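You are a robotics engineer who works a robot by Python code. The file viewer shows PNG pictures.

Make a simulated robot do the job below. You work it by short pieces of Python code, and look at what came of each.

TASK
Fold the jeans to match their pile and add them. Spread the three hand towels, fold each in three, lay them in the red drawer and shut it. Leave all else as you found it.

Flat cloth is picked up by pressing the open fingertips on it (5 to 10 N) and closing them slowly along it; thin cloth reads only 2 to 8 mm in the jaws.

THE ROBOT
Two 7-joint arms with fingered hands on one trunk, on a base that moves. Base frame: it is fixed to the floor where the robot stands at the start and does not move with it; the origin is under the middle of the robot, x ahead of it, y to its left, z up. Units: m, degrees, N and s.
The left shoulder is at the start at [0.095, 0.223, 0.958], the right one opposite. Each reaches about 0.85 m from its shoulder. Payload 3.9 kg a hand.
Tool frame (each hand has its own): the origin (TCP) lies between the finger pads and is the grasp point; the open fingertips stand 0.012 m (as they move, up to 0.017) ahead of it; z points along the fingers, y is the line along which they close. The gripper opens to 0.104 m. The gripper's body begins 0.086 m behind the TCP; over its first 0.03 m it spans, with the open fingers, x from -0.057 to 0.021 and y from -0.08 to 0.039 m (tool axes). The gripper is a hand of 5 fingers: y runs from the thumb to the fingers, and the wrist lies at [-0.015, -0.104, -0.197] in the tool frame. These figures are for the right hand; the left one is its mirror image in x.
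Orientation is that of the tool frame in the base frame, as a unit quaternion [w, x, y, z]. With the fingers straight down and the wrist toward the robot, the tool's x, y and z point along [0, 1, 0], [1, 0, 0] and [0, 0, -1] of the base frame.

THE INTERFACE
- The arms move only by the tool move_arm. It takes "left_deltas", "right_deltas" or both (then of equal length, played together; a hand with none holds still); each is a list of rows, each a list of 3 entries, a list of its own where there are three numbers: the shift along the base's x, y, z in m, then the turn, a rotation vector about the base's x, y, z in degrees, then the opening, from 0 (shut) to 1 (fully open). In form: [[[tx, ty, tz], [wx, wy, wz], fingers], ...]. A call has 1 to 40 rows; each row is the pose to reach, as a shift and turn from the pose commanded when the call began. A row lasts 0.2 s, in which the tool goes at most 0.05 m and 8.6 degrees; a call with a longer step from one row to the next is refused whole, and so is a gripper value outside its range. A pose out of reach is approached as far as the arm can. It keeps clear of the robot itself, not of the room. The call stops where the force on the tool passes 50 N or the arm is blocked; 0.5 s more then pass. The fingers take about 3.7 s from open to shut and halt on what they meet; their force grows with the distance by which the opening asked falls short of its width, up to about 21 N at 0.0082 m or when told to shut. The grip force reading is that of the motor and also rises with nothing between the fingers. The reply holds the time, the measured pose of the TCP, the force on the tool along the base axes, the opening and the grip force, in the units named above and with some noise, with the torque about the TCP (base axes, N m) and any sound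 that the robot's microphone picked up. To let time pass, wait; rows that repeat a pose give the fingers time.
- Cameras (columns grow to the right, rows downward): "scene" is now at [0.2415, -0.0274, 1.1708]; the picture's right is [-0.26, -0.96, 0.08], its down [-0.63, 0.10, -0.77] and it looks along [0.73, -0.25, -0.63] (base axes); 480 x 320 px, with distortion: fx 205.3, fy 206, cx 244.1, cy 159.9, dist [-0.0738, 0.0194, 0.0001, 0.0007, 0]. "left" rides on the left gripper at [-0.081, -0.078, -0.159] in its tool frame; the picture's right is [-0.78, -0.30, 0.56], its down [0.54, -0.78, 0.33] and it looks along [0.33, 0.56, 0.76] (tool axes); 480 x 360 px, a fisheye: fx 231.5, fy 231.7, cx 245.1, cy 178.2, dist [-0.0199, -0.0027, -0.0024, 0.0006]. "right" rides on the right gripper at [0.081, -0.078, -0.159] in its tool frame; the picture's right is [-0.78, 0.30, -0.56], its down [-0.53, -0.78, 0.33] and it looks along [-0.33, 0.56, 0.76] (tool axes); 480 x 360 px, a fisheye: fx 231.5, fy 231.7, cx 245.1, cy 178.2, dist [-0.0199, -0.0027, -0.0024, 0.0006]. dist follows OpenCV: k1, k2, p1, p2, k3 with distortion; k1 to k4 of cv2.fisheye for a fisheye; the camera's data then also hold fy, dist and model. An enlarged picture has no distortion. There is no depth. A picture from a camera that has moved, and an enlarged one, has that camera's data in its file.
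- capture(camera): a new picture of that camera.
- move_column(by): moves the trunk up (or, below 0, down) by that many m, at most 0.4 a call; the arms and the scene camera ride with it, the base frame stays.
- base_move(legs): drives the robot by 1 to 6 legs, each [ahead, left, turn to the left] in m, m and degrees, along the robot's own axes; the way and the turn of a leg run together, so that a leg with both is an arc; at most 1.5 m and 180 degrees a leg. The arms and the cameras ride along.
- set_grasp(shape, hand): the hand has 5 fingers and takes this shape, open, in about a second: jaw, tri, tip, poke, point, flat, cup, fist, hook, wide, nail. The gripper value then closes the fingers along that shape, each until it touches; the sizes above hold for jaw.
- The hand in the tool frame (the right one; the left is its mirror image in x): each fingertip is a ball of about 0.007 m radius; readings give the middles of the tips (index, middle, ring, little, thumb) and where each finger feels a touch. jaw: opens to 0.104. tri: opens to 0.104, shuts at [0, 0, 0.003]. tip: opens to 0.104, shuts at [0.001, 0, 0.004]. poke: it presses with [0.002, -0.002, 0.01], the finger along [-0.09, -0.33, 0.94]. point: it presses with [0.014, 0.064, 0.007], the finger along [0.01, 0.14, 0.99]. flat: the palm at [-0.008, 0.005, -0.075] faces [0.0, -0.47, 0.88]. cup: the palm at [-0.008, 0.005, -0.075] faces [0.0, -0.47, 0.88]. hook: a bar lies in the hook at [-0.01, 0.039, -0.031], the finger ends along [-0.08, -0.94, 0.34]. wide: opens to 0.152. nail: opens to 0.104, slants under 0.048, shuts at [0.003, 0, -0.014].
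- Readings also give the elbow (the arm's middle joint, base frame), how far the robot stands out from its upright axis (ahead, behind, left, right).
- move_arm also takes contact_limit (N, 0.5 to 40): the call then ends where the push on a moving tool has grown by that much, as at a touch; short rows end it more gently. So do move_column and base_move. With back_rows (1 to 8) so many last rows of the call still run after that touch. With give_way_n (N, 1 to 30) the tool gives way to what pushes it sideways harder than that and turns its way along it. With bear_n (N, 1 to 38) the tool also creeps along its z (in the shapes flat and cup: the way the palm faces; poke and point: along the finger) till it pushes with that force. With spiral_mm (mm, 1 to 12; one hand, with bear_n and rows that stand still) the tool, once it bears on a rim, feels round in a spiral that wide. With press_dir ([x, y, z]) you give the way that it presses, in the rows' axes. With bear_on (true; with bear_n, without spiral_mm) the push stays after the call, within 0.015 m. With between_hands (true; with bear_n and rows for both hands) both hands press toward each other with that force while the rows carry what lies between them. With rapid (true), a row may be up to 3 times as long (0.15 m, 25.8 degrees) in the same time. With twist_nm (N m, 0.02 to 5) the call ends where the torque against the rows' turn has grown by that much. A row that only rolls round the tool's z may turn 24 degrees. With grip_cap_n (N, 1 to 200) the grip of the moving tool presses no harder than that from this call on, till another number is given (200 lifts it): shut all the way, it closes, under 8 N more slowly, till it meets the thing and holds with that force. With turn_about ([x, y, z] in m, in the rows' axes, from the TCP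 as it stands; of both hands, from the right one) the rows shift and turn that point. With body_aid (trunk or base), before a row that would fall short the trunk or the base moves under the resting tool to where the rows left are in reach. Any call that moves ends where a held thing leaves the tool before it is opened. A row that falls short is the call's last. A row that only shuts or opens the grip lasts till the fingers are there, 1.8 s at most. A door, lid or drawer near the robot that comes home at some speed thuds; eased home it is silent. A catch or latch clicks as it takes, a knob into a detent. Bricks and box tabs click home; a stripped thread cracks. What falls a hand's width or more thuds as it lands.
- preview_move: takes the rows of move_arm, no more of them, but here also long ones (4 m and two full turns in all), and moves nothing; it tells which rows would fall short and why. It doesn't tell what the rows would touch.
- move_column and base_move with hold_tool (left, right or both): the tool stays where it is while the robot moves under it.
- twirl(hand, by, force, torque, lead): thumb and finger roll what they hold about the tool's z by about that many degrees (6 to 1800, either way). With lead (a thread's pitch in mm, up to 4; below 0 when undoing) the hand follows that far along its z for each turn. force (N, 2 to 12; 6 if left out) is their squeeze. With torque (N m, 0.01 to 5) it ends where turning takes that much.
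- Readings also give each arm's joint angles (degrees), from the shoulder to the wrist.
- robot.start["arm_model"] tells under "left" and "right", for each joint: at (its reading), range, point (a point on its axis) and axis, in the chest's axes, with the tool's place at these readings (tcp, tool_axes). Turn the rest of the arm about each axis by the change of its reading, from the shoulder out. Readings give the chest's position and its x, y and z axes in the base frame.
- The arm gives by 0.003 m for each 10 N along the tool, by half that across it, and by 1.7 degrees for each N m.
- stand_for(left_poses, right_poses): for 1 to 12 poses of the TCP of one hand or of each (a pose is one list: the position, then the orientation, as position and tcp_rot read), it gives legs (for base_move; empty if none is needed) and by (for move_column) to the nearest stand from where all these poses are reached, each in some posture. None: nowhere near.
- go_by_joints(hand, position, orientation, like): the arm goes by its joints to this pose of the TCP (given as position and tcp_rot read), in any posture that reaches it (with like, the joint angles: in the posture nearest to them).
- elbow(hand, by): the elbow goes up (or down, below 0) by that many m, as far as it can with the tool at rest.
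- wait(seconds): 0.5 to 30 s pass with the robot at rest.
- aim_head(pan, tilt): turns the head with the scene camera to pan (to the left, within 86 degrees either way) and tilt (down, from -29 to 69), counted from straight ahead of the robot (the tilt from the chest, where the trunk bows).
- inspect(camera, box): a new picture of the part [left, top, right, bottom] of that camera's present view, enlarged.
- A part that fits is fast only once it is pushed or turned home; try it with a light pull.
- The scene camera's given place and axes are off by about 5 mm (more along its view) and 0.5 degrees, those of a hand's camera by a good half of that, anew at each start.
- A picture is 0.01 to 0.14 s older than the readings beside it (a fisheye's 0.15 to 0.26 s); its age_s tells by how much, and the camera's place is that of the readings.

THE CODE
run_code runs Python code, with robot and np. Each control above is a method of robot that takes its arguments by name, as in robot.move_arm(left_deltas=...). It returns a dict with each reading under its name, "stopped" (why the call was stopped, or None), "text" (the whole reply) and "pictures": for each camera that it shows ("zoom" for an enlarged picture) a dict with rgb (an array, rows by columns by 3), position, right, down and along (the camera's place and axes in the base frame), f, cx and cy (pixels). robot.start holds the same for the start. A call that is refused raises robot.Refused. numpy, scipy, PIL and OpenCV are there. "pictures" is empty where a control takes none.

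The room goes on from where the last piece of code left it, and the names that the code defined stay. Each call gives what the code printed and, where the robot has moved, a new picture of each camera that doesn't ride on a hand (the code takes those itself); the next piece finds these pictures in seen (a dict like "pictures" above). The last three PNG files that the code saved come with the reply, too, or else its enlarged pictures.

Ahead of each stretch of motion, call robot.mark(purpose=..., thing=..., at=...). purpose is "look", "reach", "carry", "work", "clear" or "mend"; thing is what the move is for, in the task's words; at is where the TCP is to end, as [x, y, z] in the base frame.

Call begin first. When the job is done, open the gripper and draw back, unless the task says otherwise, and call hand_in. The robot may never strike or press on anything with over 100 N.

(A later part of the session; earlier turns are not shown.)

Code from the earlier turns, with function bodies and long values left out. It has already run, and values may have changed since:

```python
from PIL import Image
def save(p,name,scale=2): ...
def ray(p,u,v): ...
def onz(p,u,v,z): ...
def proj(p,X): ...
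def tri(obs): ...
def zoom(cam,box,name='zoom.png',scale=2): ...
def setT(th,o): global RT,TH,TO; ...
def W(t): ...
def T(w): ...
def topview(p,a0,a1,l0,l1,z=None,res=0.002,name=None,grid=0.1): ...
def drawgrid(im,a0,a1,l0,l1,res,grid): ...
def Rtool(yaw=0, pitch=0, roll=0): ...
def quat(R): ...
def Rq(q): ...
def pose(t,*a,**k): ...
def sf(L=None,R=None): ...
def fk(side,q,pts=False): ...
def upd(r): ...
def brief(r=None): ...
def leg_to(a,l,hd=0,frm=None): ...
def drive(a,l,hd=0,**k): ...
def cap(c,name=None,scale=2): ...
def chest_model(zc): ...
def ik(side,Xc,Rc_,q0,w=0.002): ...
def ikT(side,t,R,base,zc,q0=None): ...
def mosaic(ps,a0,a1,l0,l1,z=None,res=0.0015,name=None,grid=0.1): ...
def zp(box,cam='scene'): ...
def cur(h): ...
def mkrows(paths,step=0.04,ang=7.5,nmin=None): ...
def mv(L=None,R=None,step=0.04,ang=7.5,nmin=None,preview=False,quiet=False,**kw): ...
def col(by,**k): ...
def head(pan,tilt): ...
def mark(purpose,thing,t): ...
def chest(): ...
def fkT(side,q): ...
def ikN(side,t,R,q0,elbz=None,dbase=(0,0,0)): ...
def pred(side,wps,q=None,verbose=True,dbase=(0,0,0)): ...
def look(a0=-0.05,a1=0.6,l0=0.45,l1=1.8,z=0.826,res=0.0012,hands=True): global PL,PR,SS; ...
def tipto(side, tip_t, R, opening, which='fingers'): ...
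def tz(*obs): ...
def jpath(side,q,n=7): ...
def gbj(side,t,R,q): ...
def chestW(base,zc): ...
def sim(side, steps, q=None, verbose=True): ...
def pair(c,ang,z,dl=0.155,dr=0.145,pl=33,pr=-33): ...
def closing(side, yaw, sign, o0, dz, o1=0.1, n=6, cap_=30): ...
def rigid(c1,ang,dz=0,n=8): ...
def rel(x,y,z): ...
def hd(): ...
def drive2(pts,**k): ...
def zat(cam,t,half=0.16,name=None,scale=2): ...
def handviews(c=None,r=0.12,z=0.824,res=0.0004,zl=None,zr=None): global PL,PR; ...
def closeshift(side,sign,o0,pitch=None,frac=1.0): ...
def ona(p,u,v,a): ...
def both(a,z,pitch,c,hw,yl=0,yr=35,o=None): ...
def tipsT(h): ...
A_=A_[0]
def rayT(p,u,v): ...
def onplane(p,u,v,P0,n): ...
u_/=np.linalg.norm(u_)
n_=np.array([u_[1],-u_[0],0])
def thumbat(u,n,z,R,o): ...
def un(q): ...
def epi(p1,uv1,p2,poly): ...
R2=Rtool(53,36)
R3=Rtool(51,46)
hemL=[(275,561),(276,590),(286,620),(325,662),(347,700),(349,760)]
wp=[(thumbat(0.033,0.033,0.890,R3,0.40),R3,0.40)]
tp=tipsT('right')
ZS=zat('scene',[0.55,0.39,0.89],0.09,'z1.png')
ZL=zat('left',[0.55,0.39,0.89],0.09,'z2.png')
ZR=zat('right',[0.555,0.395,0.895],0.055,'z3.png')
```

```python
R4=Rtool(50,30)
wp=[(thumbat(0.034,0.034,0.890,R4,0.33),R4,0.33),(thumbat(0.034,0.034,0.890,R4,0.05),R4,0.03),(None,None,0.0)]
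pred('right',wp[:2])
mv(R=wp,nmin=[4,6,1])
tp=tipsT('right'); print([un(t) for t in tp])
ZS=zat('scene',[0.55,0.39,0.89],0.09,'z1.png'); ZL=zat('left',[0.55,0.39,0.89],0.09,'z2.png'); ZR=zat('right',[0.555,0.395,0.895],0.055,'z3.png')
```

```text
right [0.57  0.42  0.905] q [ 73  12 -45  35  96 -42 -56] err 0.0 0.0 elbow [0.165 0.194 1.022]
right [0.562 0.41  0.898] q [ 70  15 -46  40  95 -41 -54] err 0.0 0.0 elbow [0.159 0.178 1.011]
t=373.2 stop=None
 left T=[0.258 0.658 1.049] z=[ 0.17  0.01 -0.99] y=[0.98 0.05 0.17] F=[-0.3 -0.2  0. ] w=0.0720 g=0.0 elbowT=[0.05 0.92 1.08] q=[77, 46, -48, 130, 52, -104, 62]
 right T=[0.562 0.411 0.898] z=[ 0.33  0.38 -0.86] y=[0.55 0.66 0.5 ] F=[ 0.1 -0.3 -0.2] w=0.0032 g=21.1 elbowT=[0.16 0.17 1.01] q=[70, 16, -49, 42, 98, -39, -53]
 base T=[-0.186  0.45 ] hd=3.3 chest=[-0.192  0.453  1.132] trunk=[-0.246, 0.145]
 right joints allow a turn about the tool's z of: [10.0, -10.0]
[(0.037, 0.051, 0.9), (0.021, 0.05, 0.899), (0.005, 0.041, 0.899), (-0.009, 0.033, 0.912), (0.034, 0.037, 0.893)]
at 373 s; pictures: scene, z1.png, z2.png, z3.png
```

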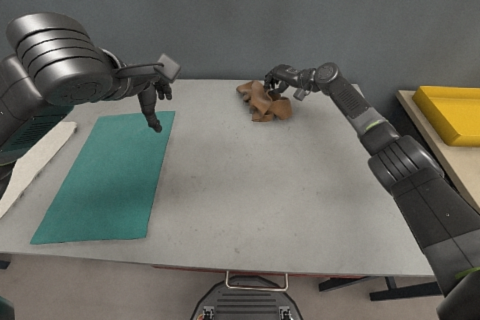

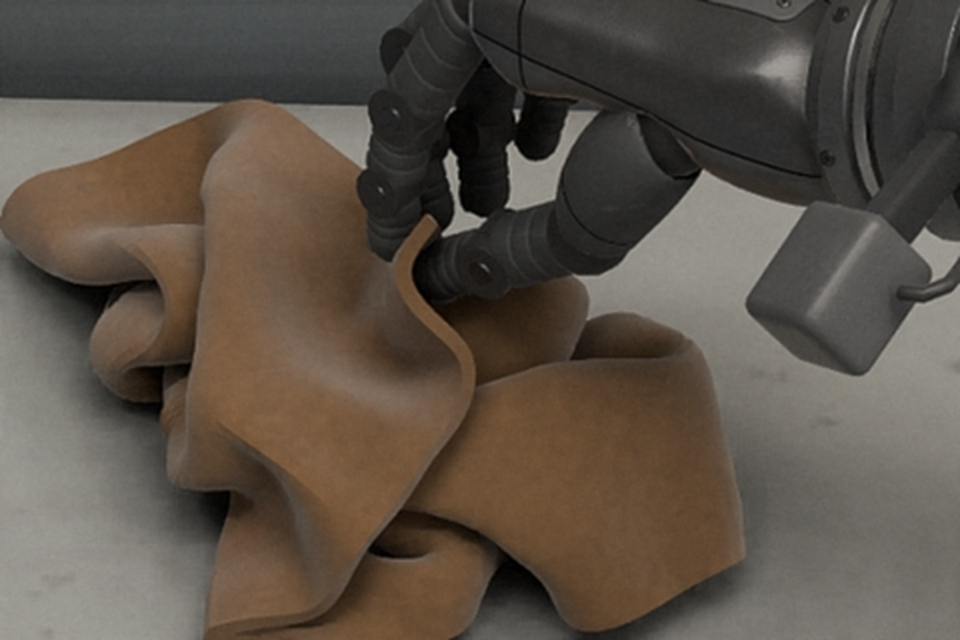

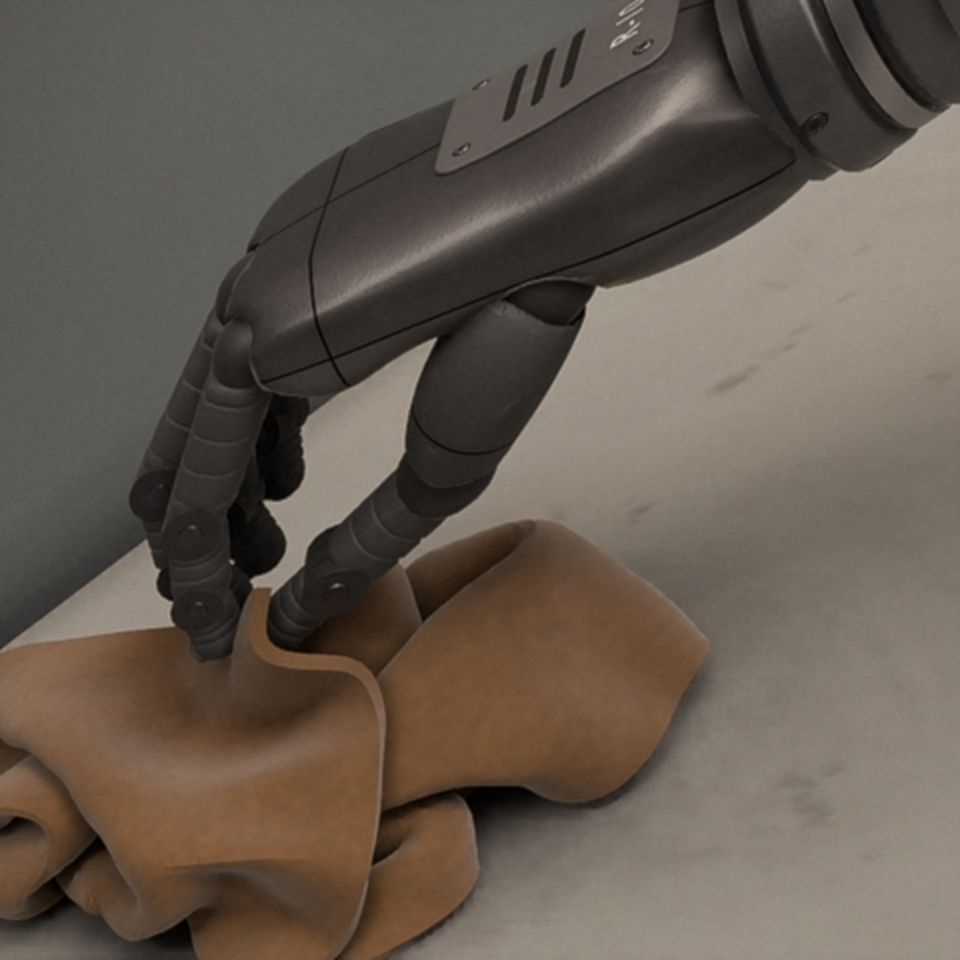

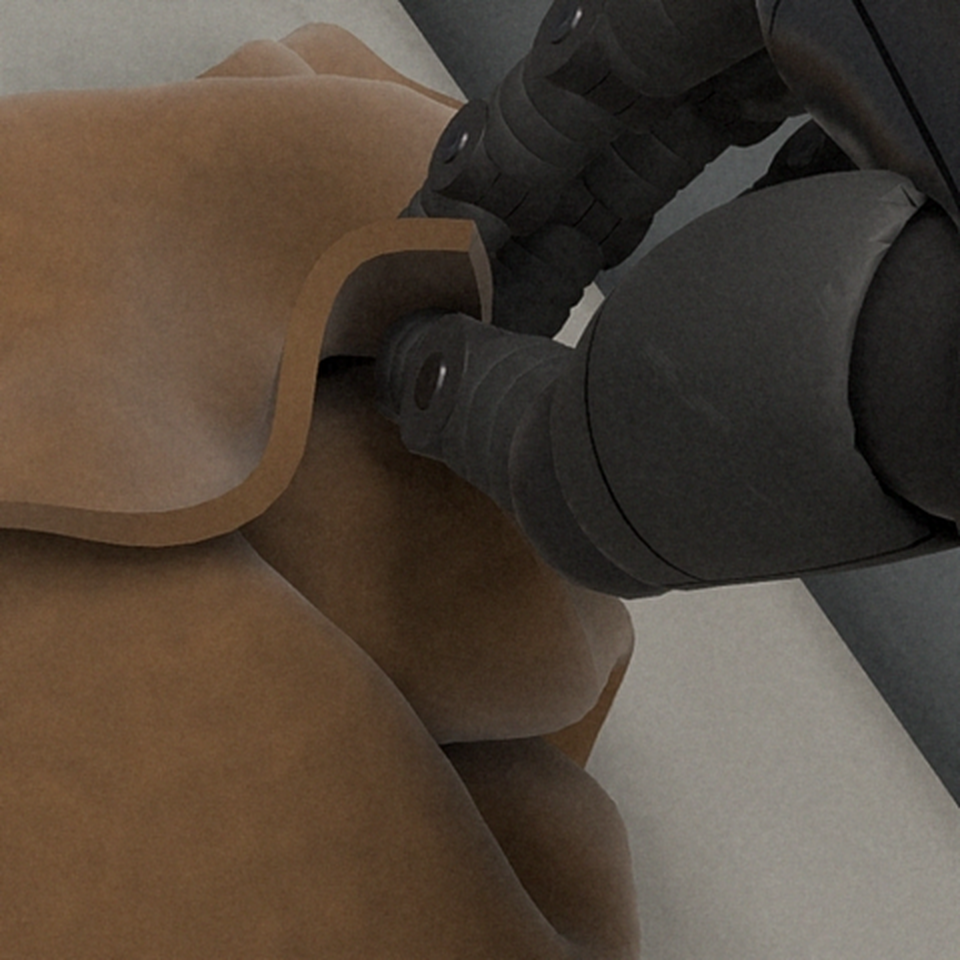

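```python
wp=[([0.53,0.39,1.0],Rtool(42,36),None),([0.46,0.36,1.2],Rtool(28,50),None),([0.42,0.35,1.37],Rtool(18,60),None)]
pred('right',wp)
mv(R=wp,step=0.03,preview=True)
```

```text
right [0.53 0.39 1.  ] q [ 71  30 -53  72  77 -33 -14] err 0.0 0.0 elbow [0.137 0.096 1.027]
right [0.46 0.36 1.2 ] q [ 75  37 -39 101  41 -50  28] err 0.0 0.0 elbow [0.127 0.061 1.055]
right [0.42 0.35 1.37] q [ 93  31 -37 100  32 -66  36] err 0.0 0.0 elbow [0.153 0.091 1.138]
18 rows: every row is in reach
right fingertips at the last pose, as now bent (base frame): [[0.976, -0.336, 1.376], [0.979, -0.352, 1.377], [0.974, -0.37, 1.373], [0.966, -0.386, 1.381], [0.968, -0.342, 1.364]]
at 373 s; pictures: scene
```

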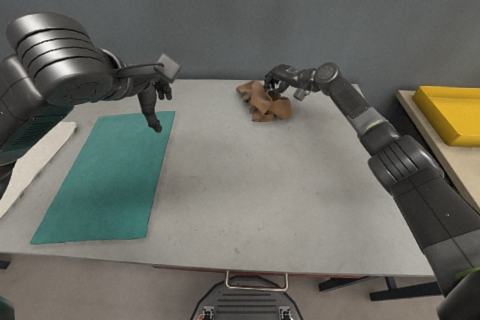

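```python
mark('work','brown towel: lift by a corner to spread it',[0.42,0.35,1.37])
mv(R=wp,step=0.028)
robot.wait(seconds=0.6)
SS=cap('scene','scene.png'); PL=cap('left'); PR=cap('right'); Image.fromarray(np.hstack([PL['rgb'],PR['rgb']])).resize((1440,540),Image.LANCZOS).save('hands.png')
ZS=zat('scene',[0.42,0.37,1.03],0.25,'z1.png')
```

```text
t=377.6 stop=None
 left T=[0.258 0.658 1.049] z=[ 0.17  0.01 -0.99] y=[0.98 0.05 0.17] F=[-0.1 -0.   0.2] w=0.0720 g=0.0 elbowT=[0.05 0.92 1.07] q=[78, 46, -48, 130, 52, -104, 62]
 right T=[0.42  0.351 1.371] z=[ 0.82  0.27 -0.5 ] y=[0.48 0.15 0.86] F=[ 0.8 -1.  -1.3] w=0.0013 g=21.1 elbowT=[0.15 0.08 1.15] q=[96, 33, -41, 100, 33, -64, 39]
 base T=[-0.186  0.45 ] hd=3.3 chest=[-0.193  0.452  1.13 ] trunk=[-0.246, 0.145]
 right joints allow a turn about the tool's z of: [80.0, -180.0]
at 382 s; pictures: scene, scene.png, hands.png, z1.png
```

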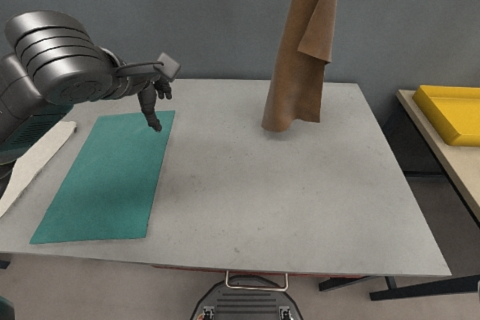

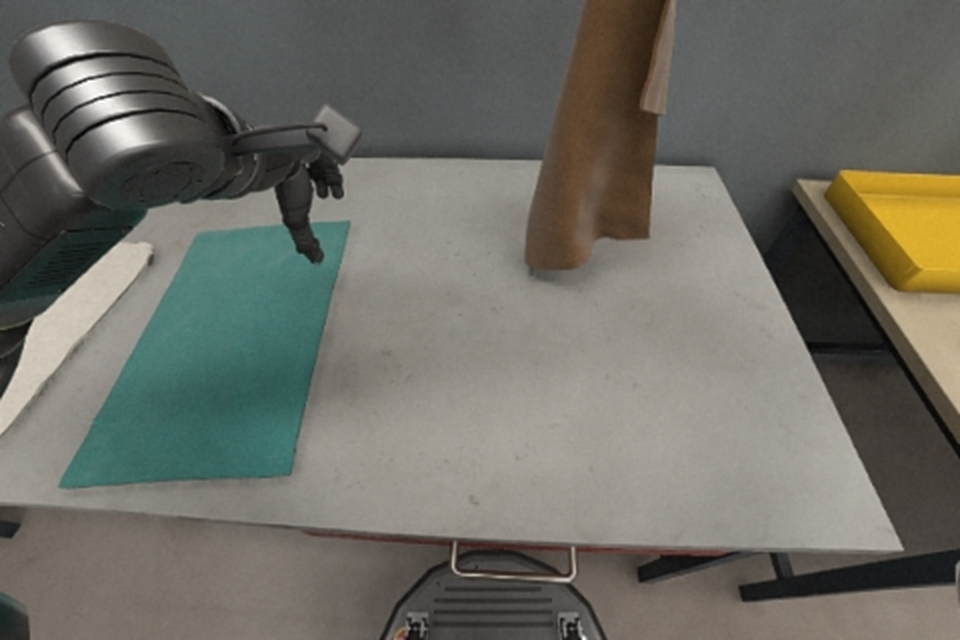

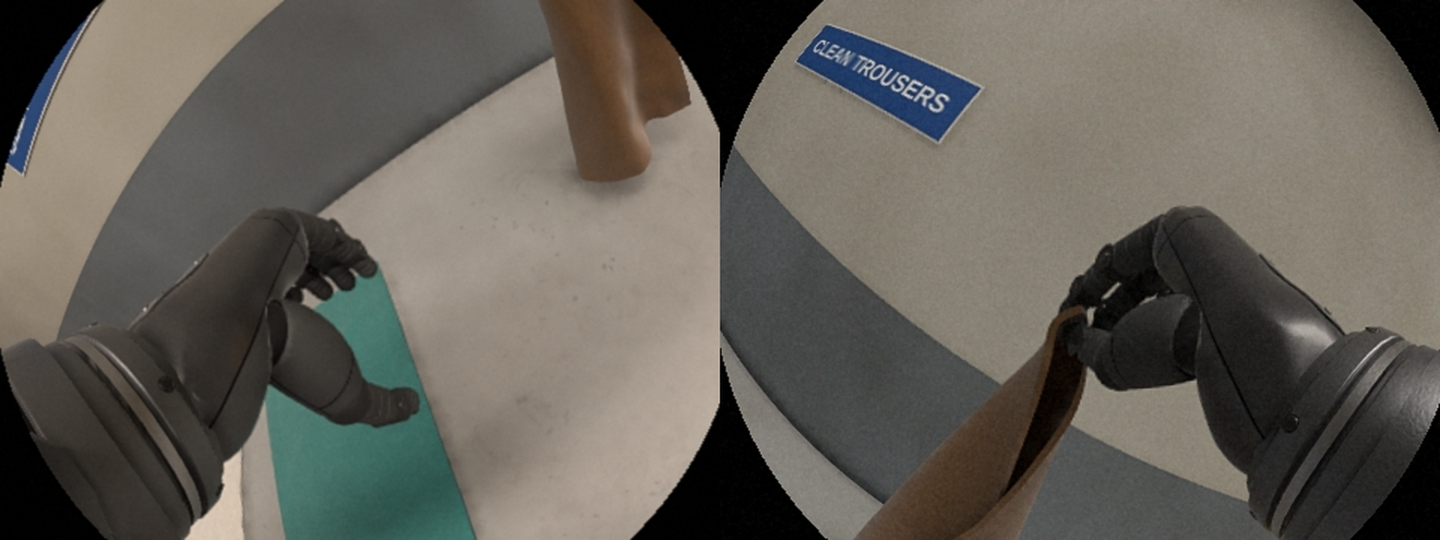

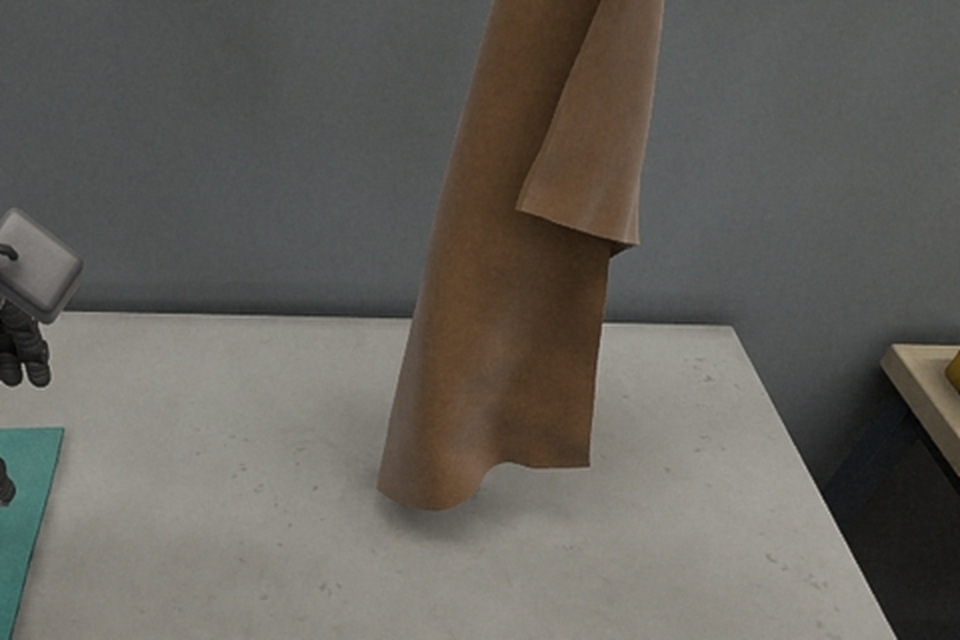

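```python
mark('look','brown towel',[0.42,0.35,1.37])
head(-6,24)
ims=[]
for i in range(3):
    p=cap('scene'); ims.append(p['rgb'][:,170:370]); 
    if i<2: robot.wait(seconds=0.5)
Image.fromarray(np.hstack(ims)).resize((1200,640),Image.LANCZOS).save('scene.png')
ZS=zat('scene',[0.42,0.35,1.2],0.2,'z1.png'); ZR=zat('right',cur('right')[0],0.05,'z3.png')
```

```text
at 385 s; pictures: scene, scene.png, z1.png, z3.png
```

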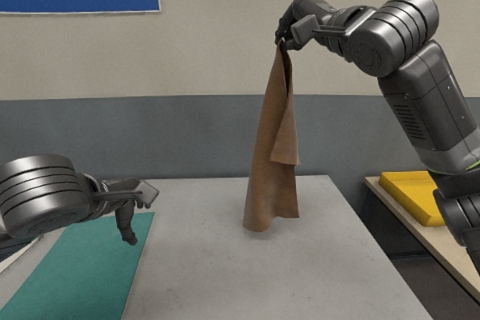

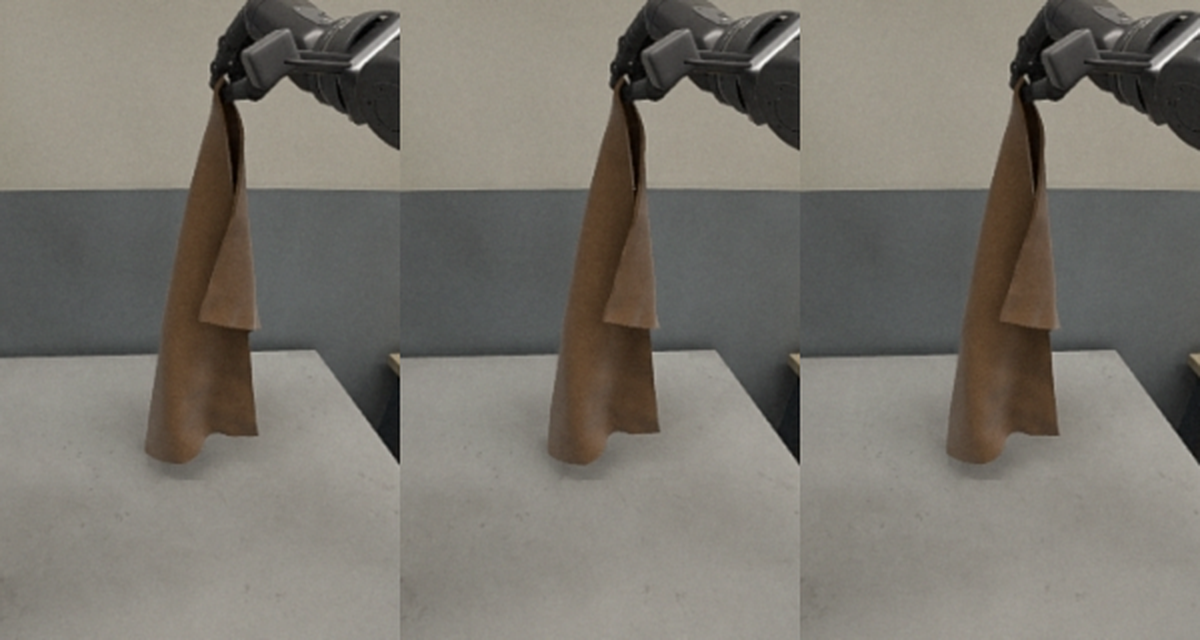

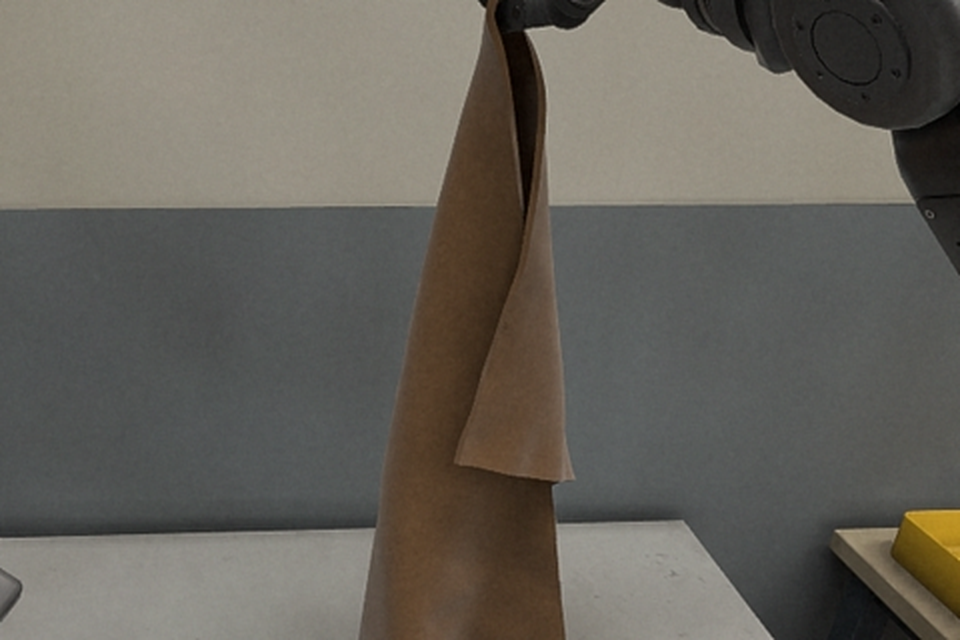

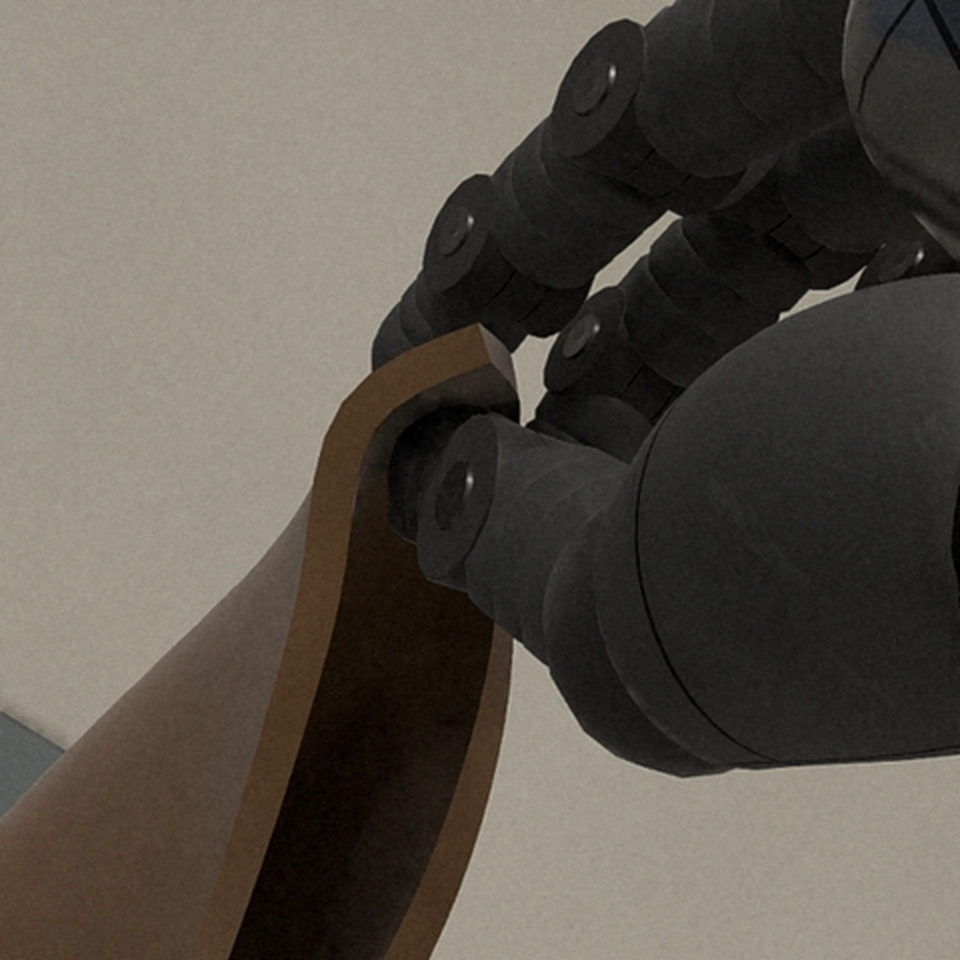

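```python
for a in (0.36,0.385,0.41): print(onplane(ZS,458,462,[a,0,0],np.array([1.,0,0])).round(3), np.linalg.norm(onplane(ZS,458,462,[a,0,0],np.array([1.,0,0]))-cur('right')[0]).round(3))
RS=Rtool(5,0,-80)
wpL=[([0.32,0.60,1.08],Rtool(2,5,-40),0.55),([0.375,0.50,1.11],RS,0.45)]
pred('left',wpL+[([0.38,0.36,1.11],RS)])
mv(L=wpL,preview=True)
```

```text
[0.36  0.365 1.136] 0.242
[0.385 0.36  1.122] 0.251
[0.41  0.355 1.108] 0.262
left [0.32 0.6  1.08] q [ 64  43 -32 113  67 -76  63] err 0.0 0.0 elbow [0.042 0.907 1.019]
left [0.375 0.5   1.11 ] q [ 52  25 -27 104  63 -50  75] err 0.0 0.0 elbow [0.061 0.821 0.938]
left [0.38 0.36 1.11] q [ 56   6 -36  98  41 -50  86] err 0.0 0.0 elbow [0.097 0.716 0.936]
12 rows: every row is in reach
left fingertips at the last pose, as now bent (base frame): [[1.0, -0.197, 1.116], [1.001, -0.194, 1.099], [1.003, -0.187, 1.084], [1.005, -0.172, 1.071], [0.914, -0.183, 1.11]]
at 385 s; pictures: scene
```

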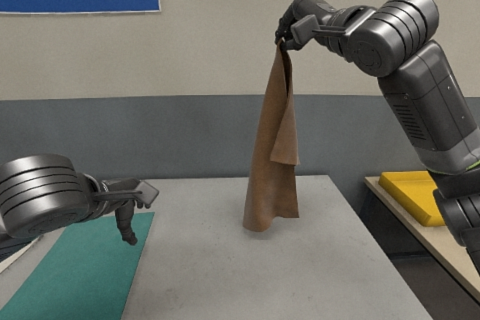

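```python
mark('reach','brown towel second corner',[0.40,0.37,1.12])
mv(L=wpL)
ZS=zat('scene',[0.40,0.37,1.12],0.11,'z1.png'); ZL=zat('left',[0.40,0.36,1.12],0.10,'z2.png')
PL=cap('left'); PR=cap('right'); Image.fromarray(np.hstack([PL['rgb'],PR['rgb']])).resize((1440,540),Image.LANCZOS).save('hands.png')
```

```text
t=388.0 stop=None
 left T=[0.375 0.5   1.11 ] z=[ 0.09 -0.98 -0.17] y=[ 1.    0.09 -0.01] F=[ 0.5 -1.2  0.4] w=0.0465 g=0.0 elbowT=[0.06 0.83 0.94] q=[52, 26, -27, 104, 63, -49, 76]
 right T=[0.419 0.35  1.37 ] z=[ 0.82  0.27 -0.5 ] y=[0.48 0.15 0.87] F=[ 0.7 -1.2 -1.1] w=0.0013 g=21.1 elbowT=[0.15 0.08 1.15] q=[96, 33, -41, 100, 33, -64, 39]
 base T=[-0.186  0.45 ] hd=3.3 chest=[-0.192  0.452  1.131] trunk=[-0.246, 0.145]
 left joints allow a turn about the tool's z of: [160.0, -150.0]
at 388 s; pictures: scene, z1.png, z2.png, hands.png
```

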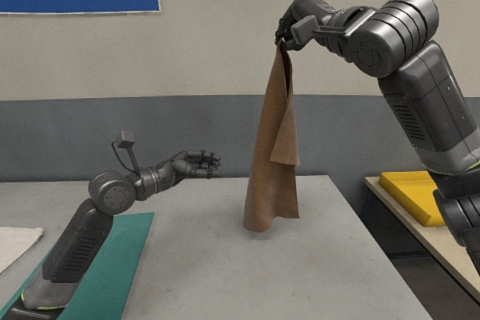

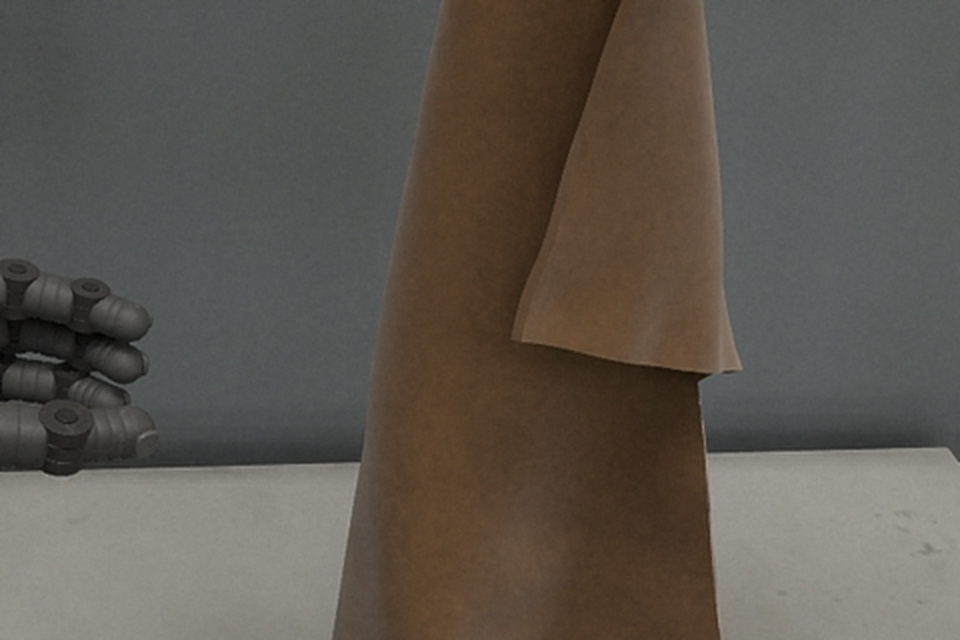

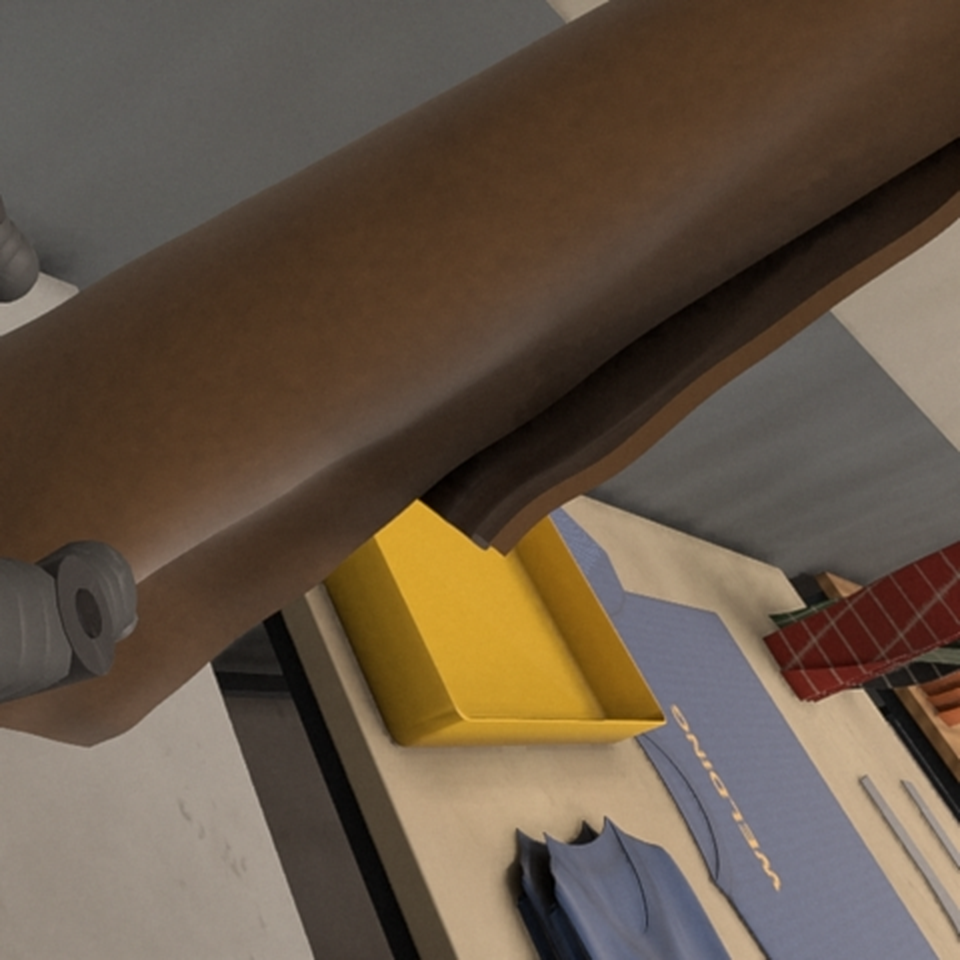

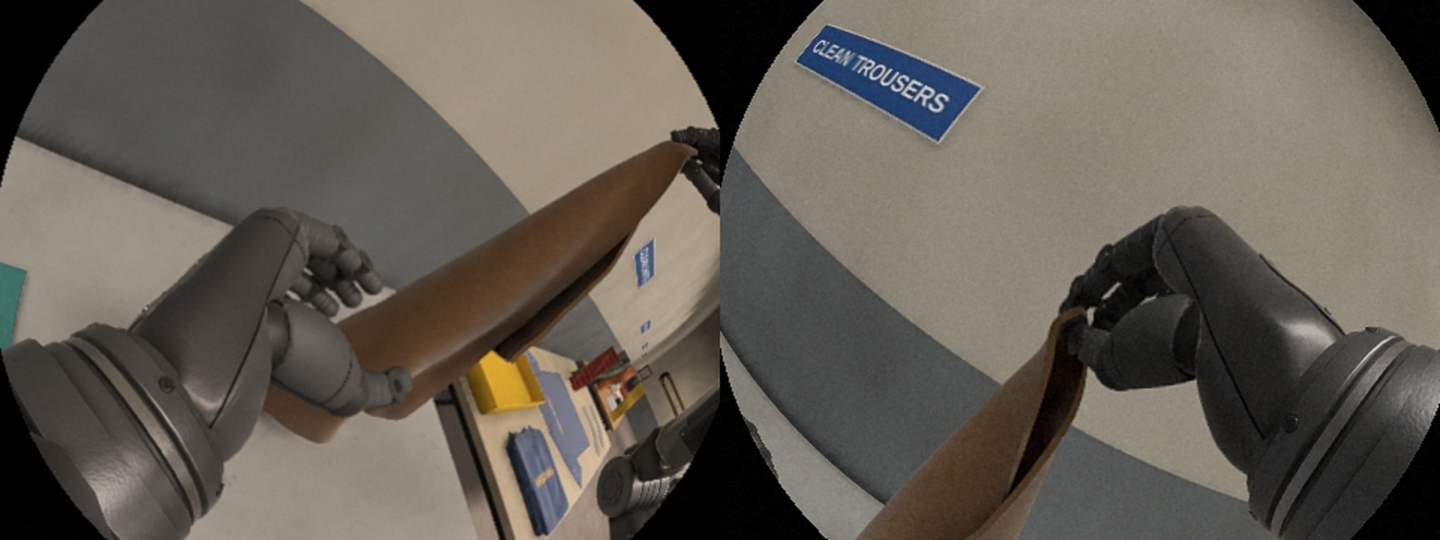

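```python
print(tz((ZS,521,342),(ZL,503,555)))
edgeL=[(503,555),(540,520),(600,482),(660,440),(730,385),(830,310),(950,225)]
for uv in ((530,290),(552,240),(570,170),(600,80)):
    print(uv,epi(ZS,uv,ZL,edgeL))
# inner layer silhouette / left side
for l in (0.35,0.38,0.41): print(l,[onplane(ZL,*uv,[0,l,0],np.array([0,1.,0])).round(3) for uv in ((420,498),(480,452),(600,365))])
for a in (0.41,0.43): print(a,[onplane(ZS,*uv,[a,0,0],np.array([1.,0,0])).round(3) for uv in ((385,300),(400,220),(740,370),(700,380))])
```

```text
(array([0.355, 0.365, 1.135]), array([0.0016, 0.0016]))
(530, 290) (array([0.3594, 0.3623, 1.1526]), np.float64(0.0001), array([574.2857, 498.2857]))
(552, 240) (array([0.3631, 0.3559, 1.1678]), np.float64(0.0001), array([638.5714, 455.    ]))
(570, 170) (array([0.3684, 0.3511, 1.1885]), np.float64(0.0006), array([720.    , 392.8571]))
(600, 80) (array([0.3754, 0.3429, 1.2149]), np.float64(0.0001), array([830., 310.]))
0.35 [array([0.379, 0.35 , 1.117]), array([0.382, 0.35 , 1.136]), array([0.387, 0.35 , 1.171])]
0.38 [array([0.369, 0.38 , 1.127]), array([0.372, 0.38 , 1.144]), array([0.376, 0.38 , 1.176])]
0.41 [array([0.359, 0.41 , 1.138]), array([0.362, 0.41 , 1.153]), array([0.365, 0.41 , 1.181])]
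0.41 [array([0.41 , 0.402, 1.124]), array([0.41 , 0.398, 1.154]), array([0.41 , 0.273, 1.093]), array([0.41 , 0.287, 1.089])]
0.43 [array([0.43 , 0.4  , 1.113]), array([0.43 , 0.396, 1.145]), array([0.43 , 0.265, 1.081]), array([0.43 , 0.28 , 1.077])]
at 388 s; pictures: none, as the robot has not moved
```

```python
RS=Rtool(24,0,-76)
def idxat(p,R,o,side='left'):
    y=0.007+0.052*o; loc=np.array([-0.006 if side=='left' else 0.006,y,0.004]); return np.array(p,float)-RT.T@(R@loc)
wp=[(idxat([0.358,0.42,1.166],RS,0.45),RS,0.45),(idxat([0.374,0.367,1.166],RS,0.45),RS,0.45)]
pred('left',wp)
mv(L=wp,nmin=[5,5])
print(np.round(tipsT('left'),3))
ZS=zat('scene',[0.37,0.37,1.15],0.08,'z1.png'); ZL=zat('left',[0.365,0.36,1.15],0.06,'z2.png')
```

```text
left [0.328 0.413 1.161] q [ 59   7 -36 120  17 -79 109] err 0.0 0.0 elbow [0.106 0.722 0.95 ]
left [0.344 0.36  1.161] q [ 61   0 -41 111  11 -77 111] err 0.0 0.0 elbow [0.116 0.681 0.961]
t=391.6 stop=None
 left T=[0.344 0.36  1.162] z=[ 0.39 -0.89 -0.24] y=[0.91 0.4  0.01] F=[ 0.1 -1.2  0.8] w=0.0465 g=0.2 elbowT=[0.13 0.73 1.  ] q=[68, 8, -49, 112, 15, -74, 122]
 right T=[0.42  0.348 1.37 ] z=[ 0.82  0.27 -0.5 ] y=[0.48 0.15 0.87] F=[ 0.4 -1.  -1.3] w=0.0013 g=21.1 elbowT=[0.15 0.08 1.15] q=[96, 33, -41, 100, 33, -64, 39]
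 base T=[-0.186  0.45 ] hd=3.3 chest=[-0.192  0.451  1.131] trunk=[-0.246, 0.145]
 left joints allow a turn about the tool's z of: [360.0, -90.0]
[[0.373 0.367 1.168]
 [0.373 0.371 1.151]
 [0.37  0.378 1.136]
 [0.366 0.394 1.123]
 [0.318 0.345 1.16 ]]
at 392 s; pictures: scene, z1.png, z2.png
```

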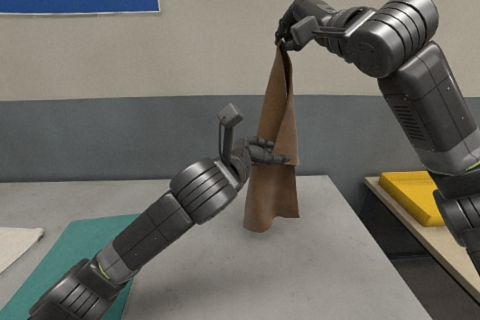

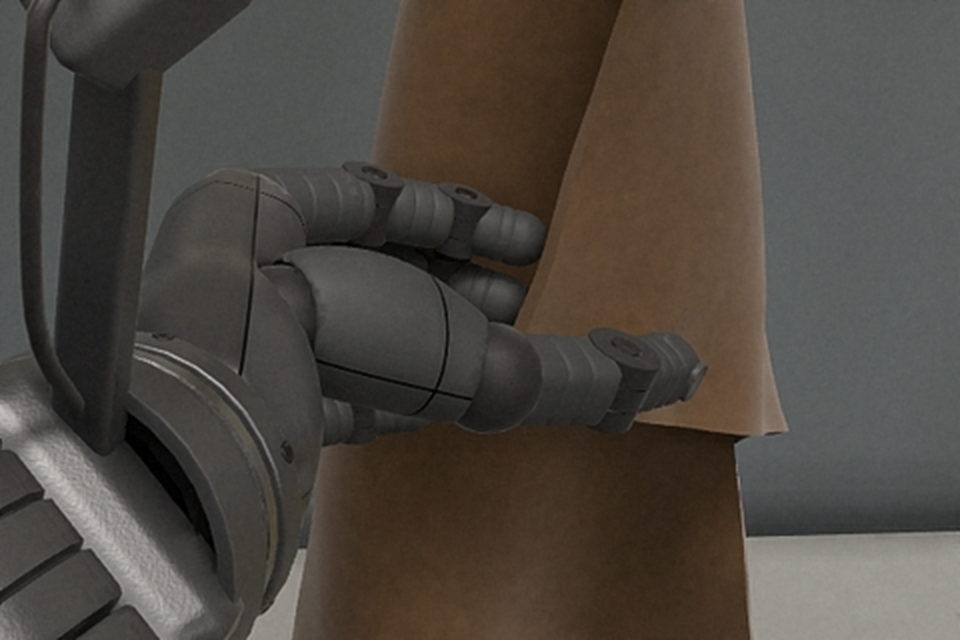

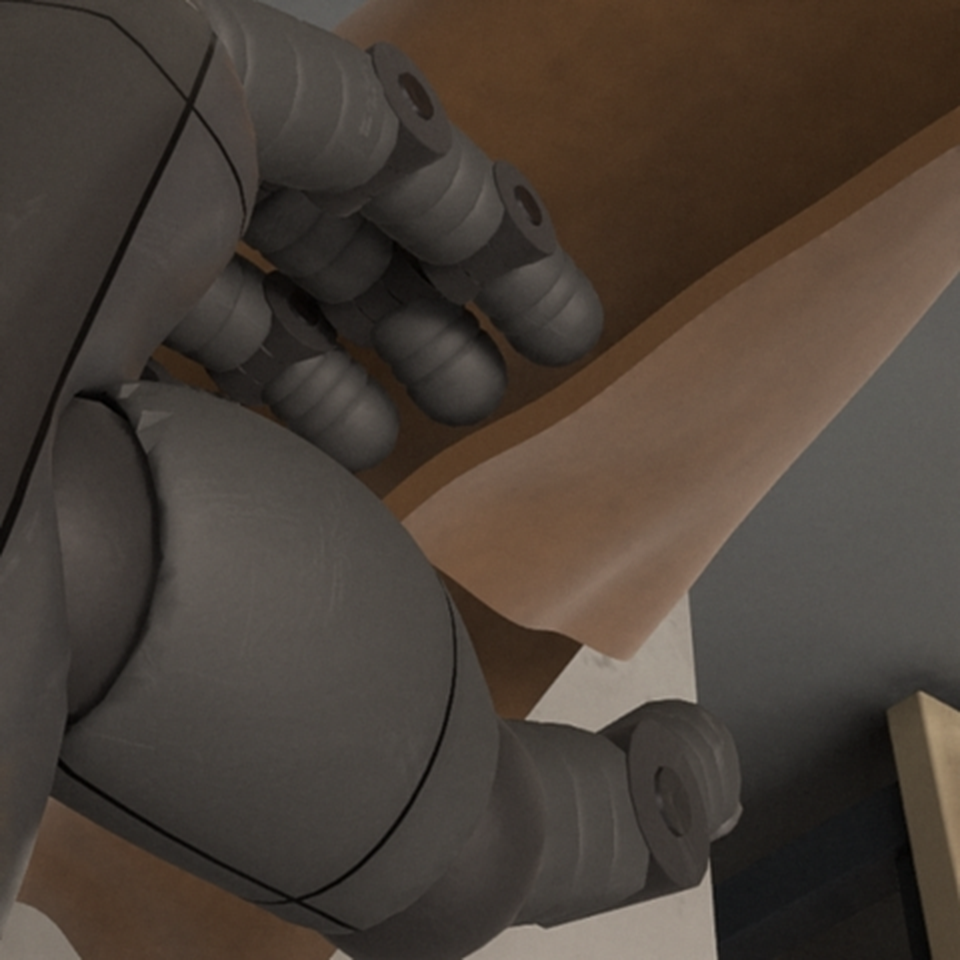

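```python
wp=[(idxat([0.386,0.333,1.163],RS,0.45),RS,0.45)]
mv(L=wp,nmin=[5])
print(np.round(tipsT('left'),3))
ZS=zat('scene',[0.37,0.35,1.15],0.08,'z1.png'); ZL=zat('left',[0.37,0.34,1.15],0.06,'z2.png')
```

```text
t=393.5 stop=None
 left T=[0.355 0.325 1.158] z=[ 0.39 -0.89 -0.24] y=[ 0.92  0.4  -0.  ] F=[-0.1 -1.1  0.7] w=0.0465 g=0.2 elbowT=[0.14 0.69 1.  ] q=[69, 2, -51, 106, 12, -72, 122]
 right T=[0.42  0.348 1.37 ] z=[ 0.82  0.27 -0.5 ] y=[0.48 0.15 0.87] F=[ 0.4 -1.  -1.4] w=0.0013 g=21.3 elbowT=[0.15 0.08 1.15] q=[96, 33, -41, 100, 33, -64, 39]
 base T=[-0.186  0.45 ] hd=3.3 chest=[-0.192  0.451  1.131] trunk=[-0.246, 0.145]
 left joints allow a turn about the tool's z of: [360.0, -100.0]
[[0.384 0.331 1.163]
 [0.384 0.335 1.146]
 [0.381 0.343 1.132]
 [0.377 0.358 1.119]
 [0.329 0.309 1.157]]
at 394 s; pictures: scene, z1.png, z2.png
```

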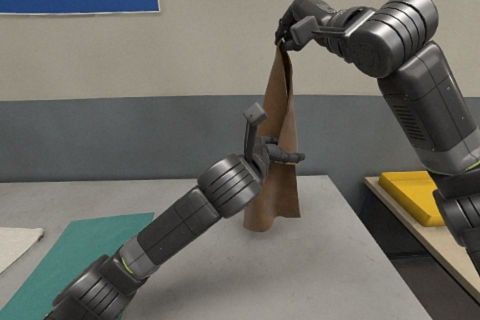

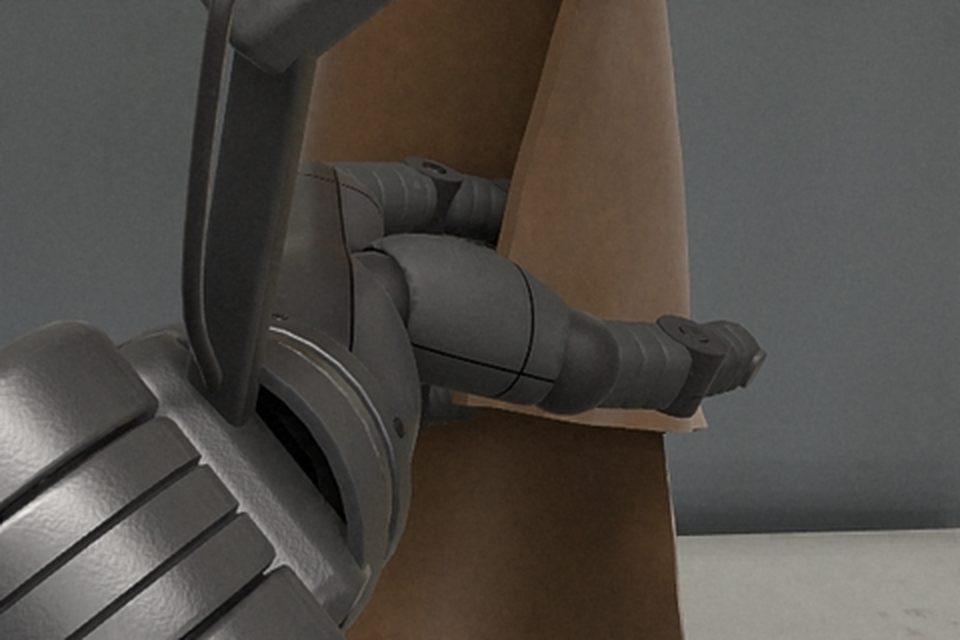

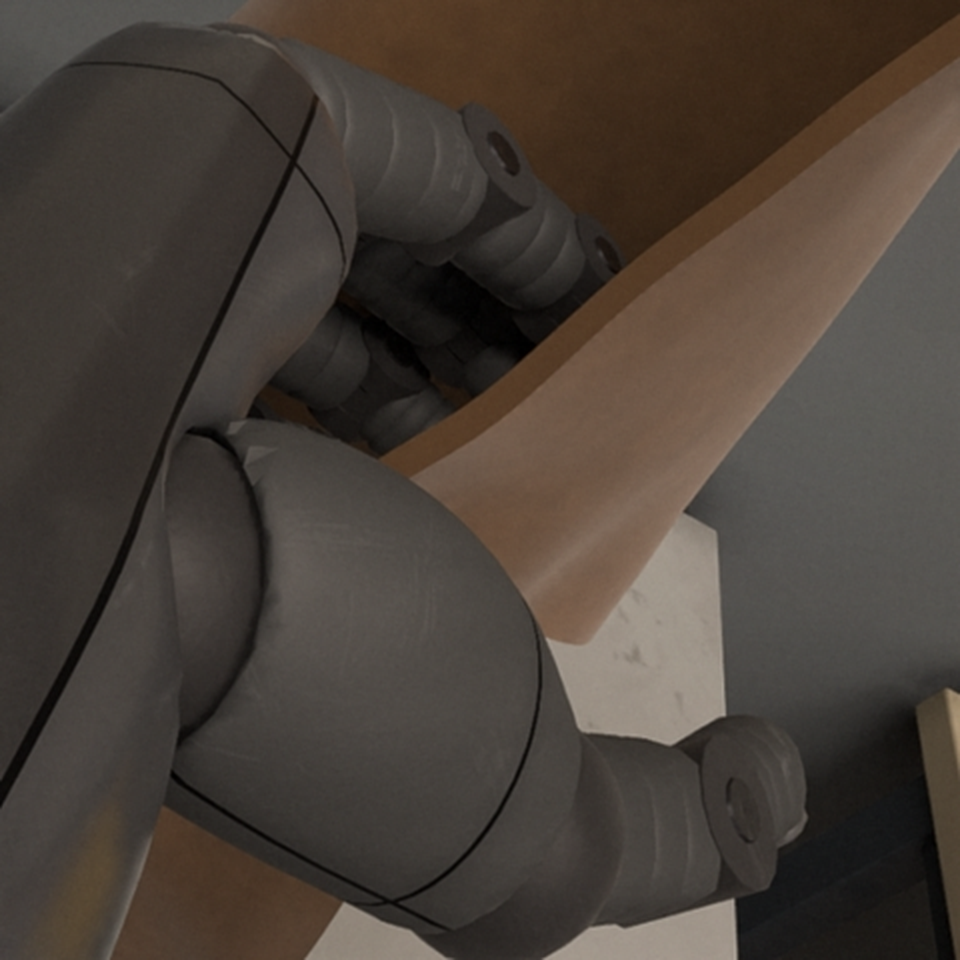

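```python
RS2=Rtool(20,0,-76)
wp=[(idxat([0.381,0.331,1.163],RS2,0.05),RS2,0.03),(None,None,0.0)]
mv(L=wp,nmin=[8,1])
print(np.round(tipsT('left'),3))
ZS=zat('scene',[0.37,0.35,1.2],0.16,'z1.png'); ZL=zat('left',[0.37,0.34,1.15],0.06,'z2.png')
```

```text
t=396.9 stop=None
 left T=[0.371 0.333 1.158] z=[ 0.33 -0.91 -0.24] y=[0.94 0.34 0.  ] F=[ 0.3 -1.2  0.6] w=0.0000 g=20.9 elbowT=[0.14 0.71 1.01] q=[70, 5, -50, 103, 18, -66, 118]
 right T=[0.42  0.348 1.37 ] z=[ 0.82  0.27 -0.5 ] y=[0.48 0.15 0.87] F=[ 0.6 -1.2 -1.3] w=0.0013 g=21.1 elbowT=[0.15 0.08 1.15] q=[96, 33, -41, 100, 33, -64, 39]
 base T=[-0.186  0.45 ] hd=3.3 chest=[-0.192  0.451  1.131] trunk=[-0.246, 0.145]
 left joints allow a turn about the tool's z of: [360.0, -110.0]
[[0.379 0.33  1.166]
 [0.375 0.334 1.147]
 [0.369 0.34  1.132]
 [0.365 0.355 1.119]
 [0.365 0.329 1.159]]
at 399 s; pictures: scene, z1.png, z2.png
```

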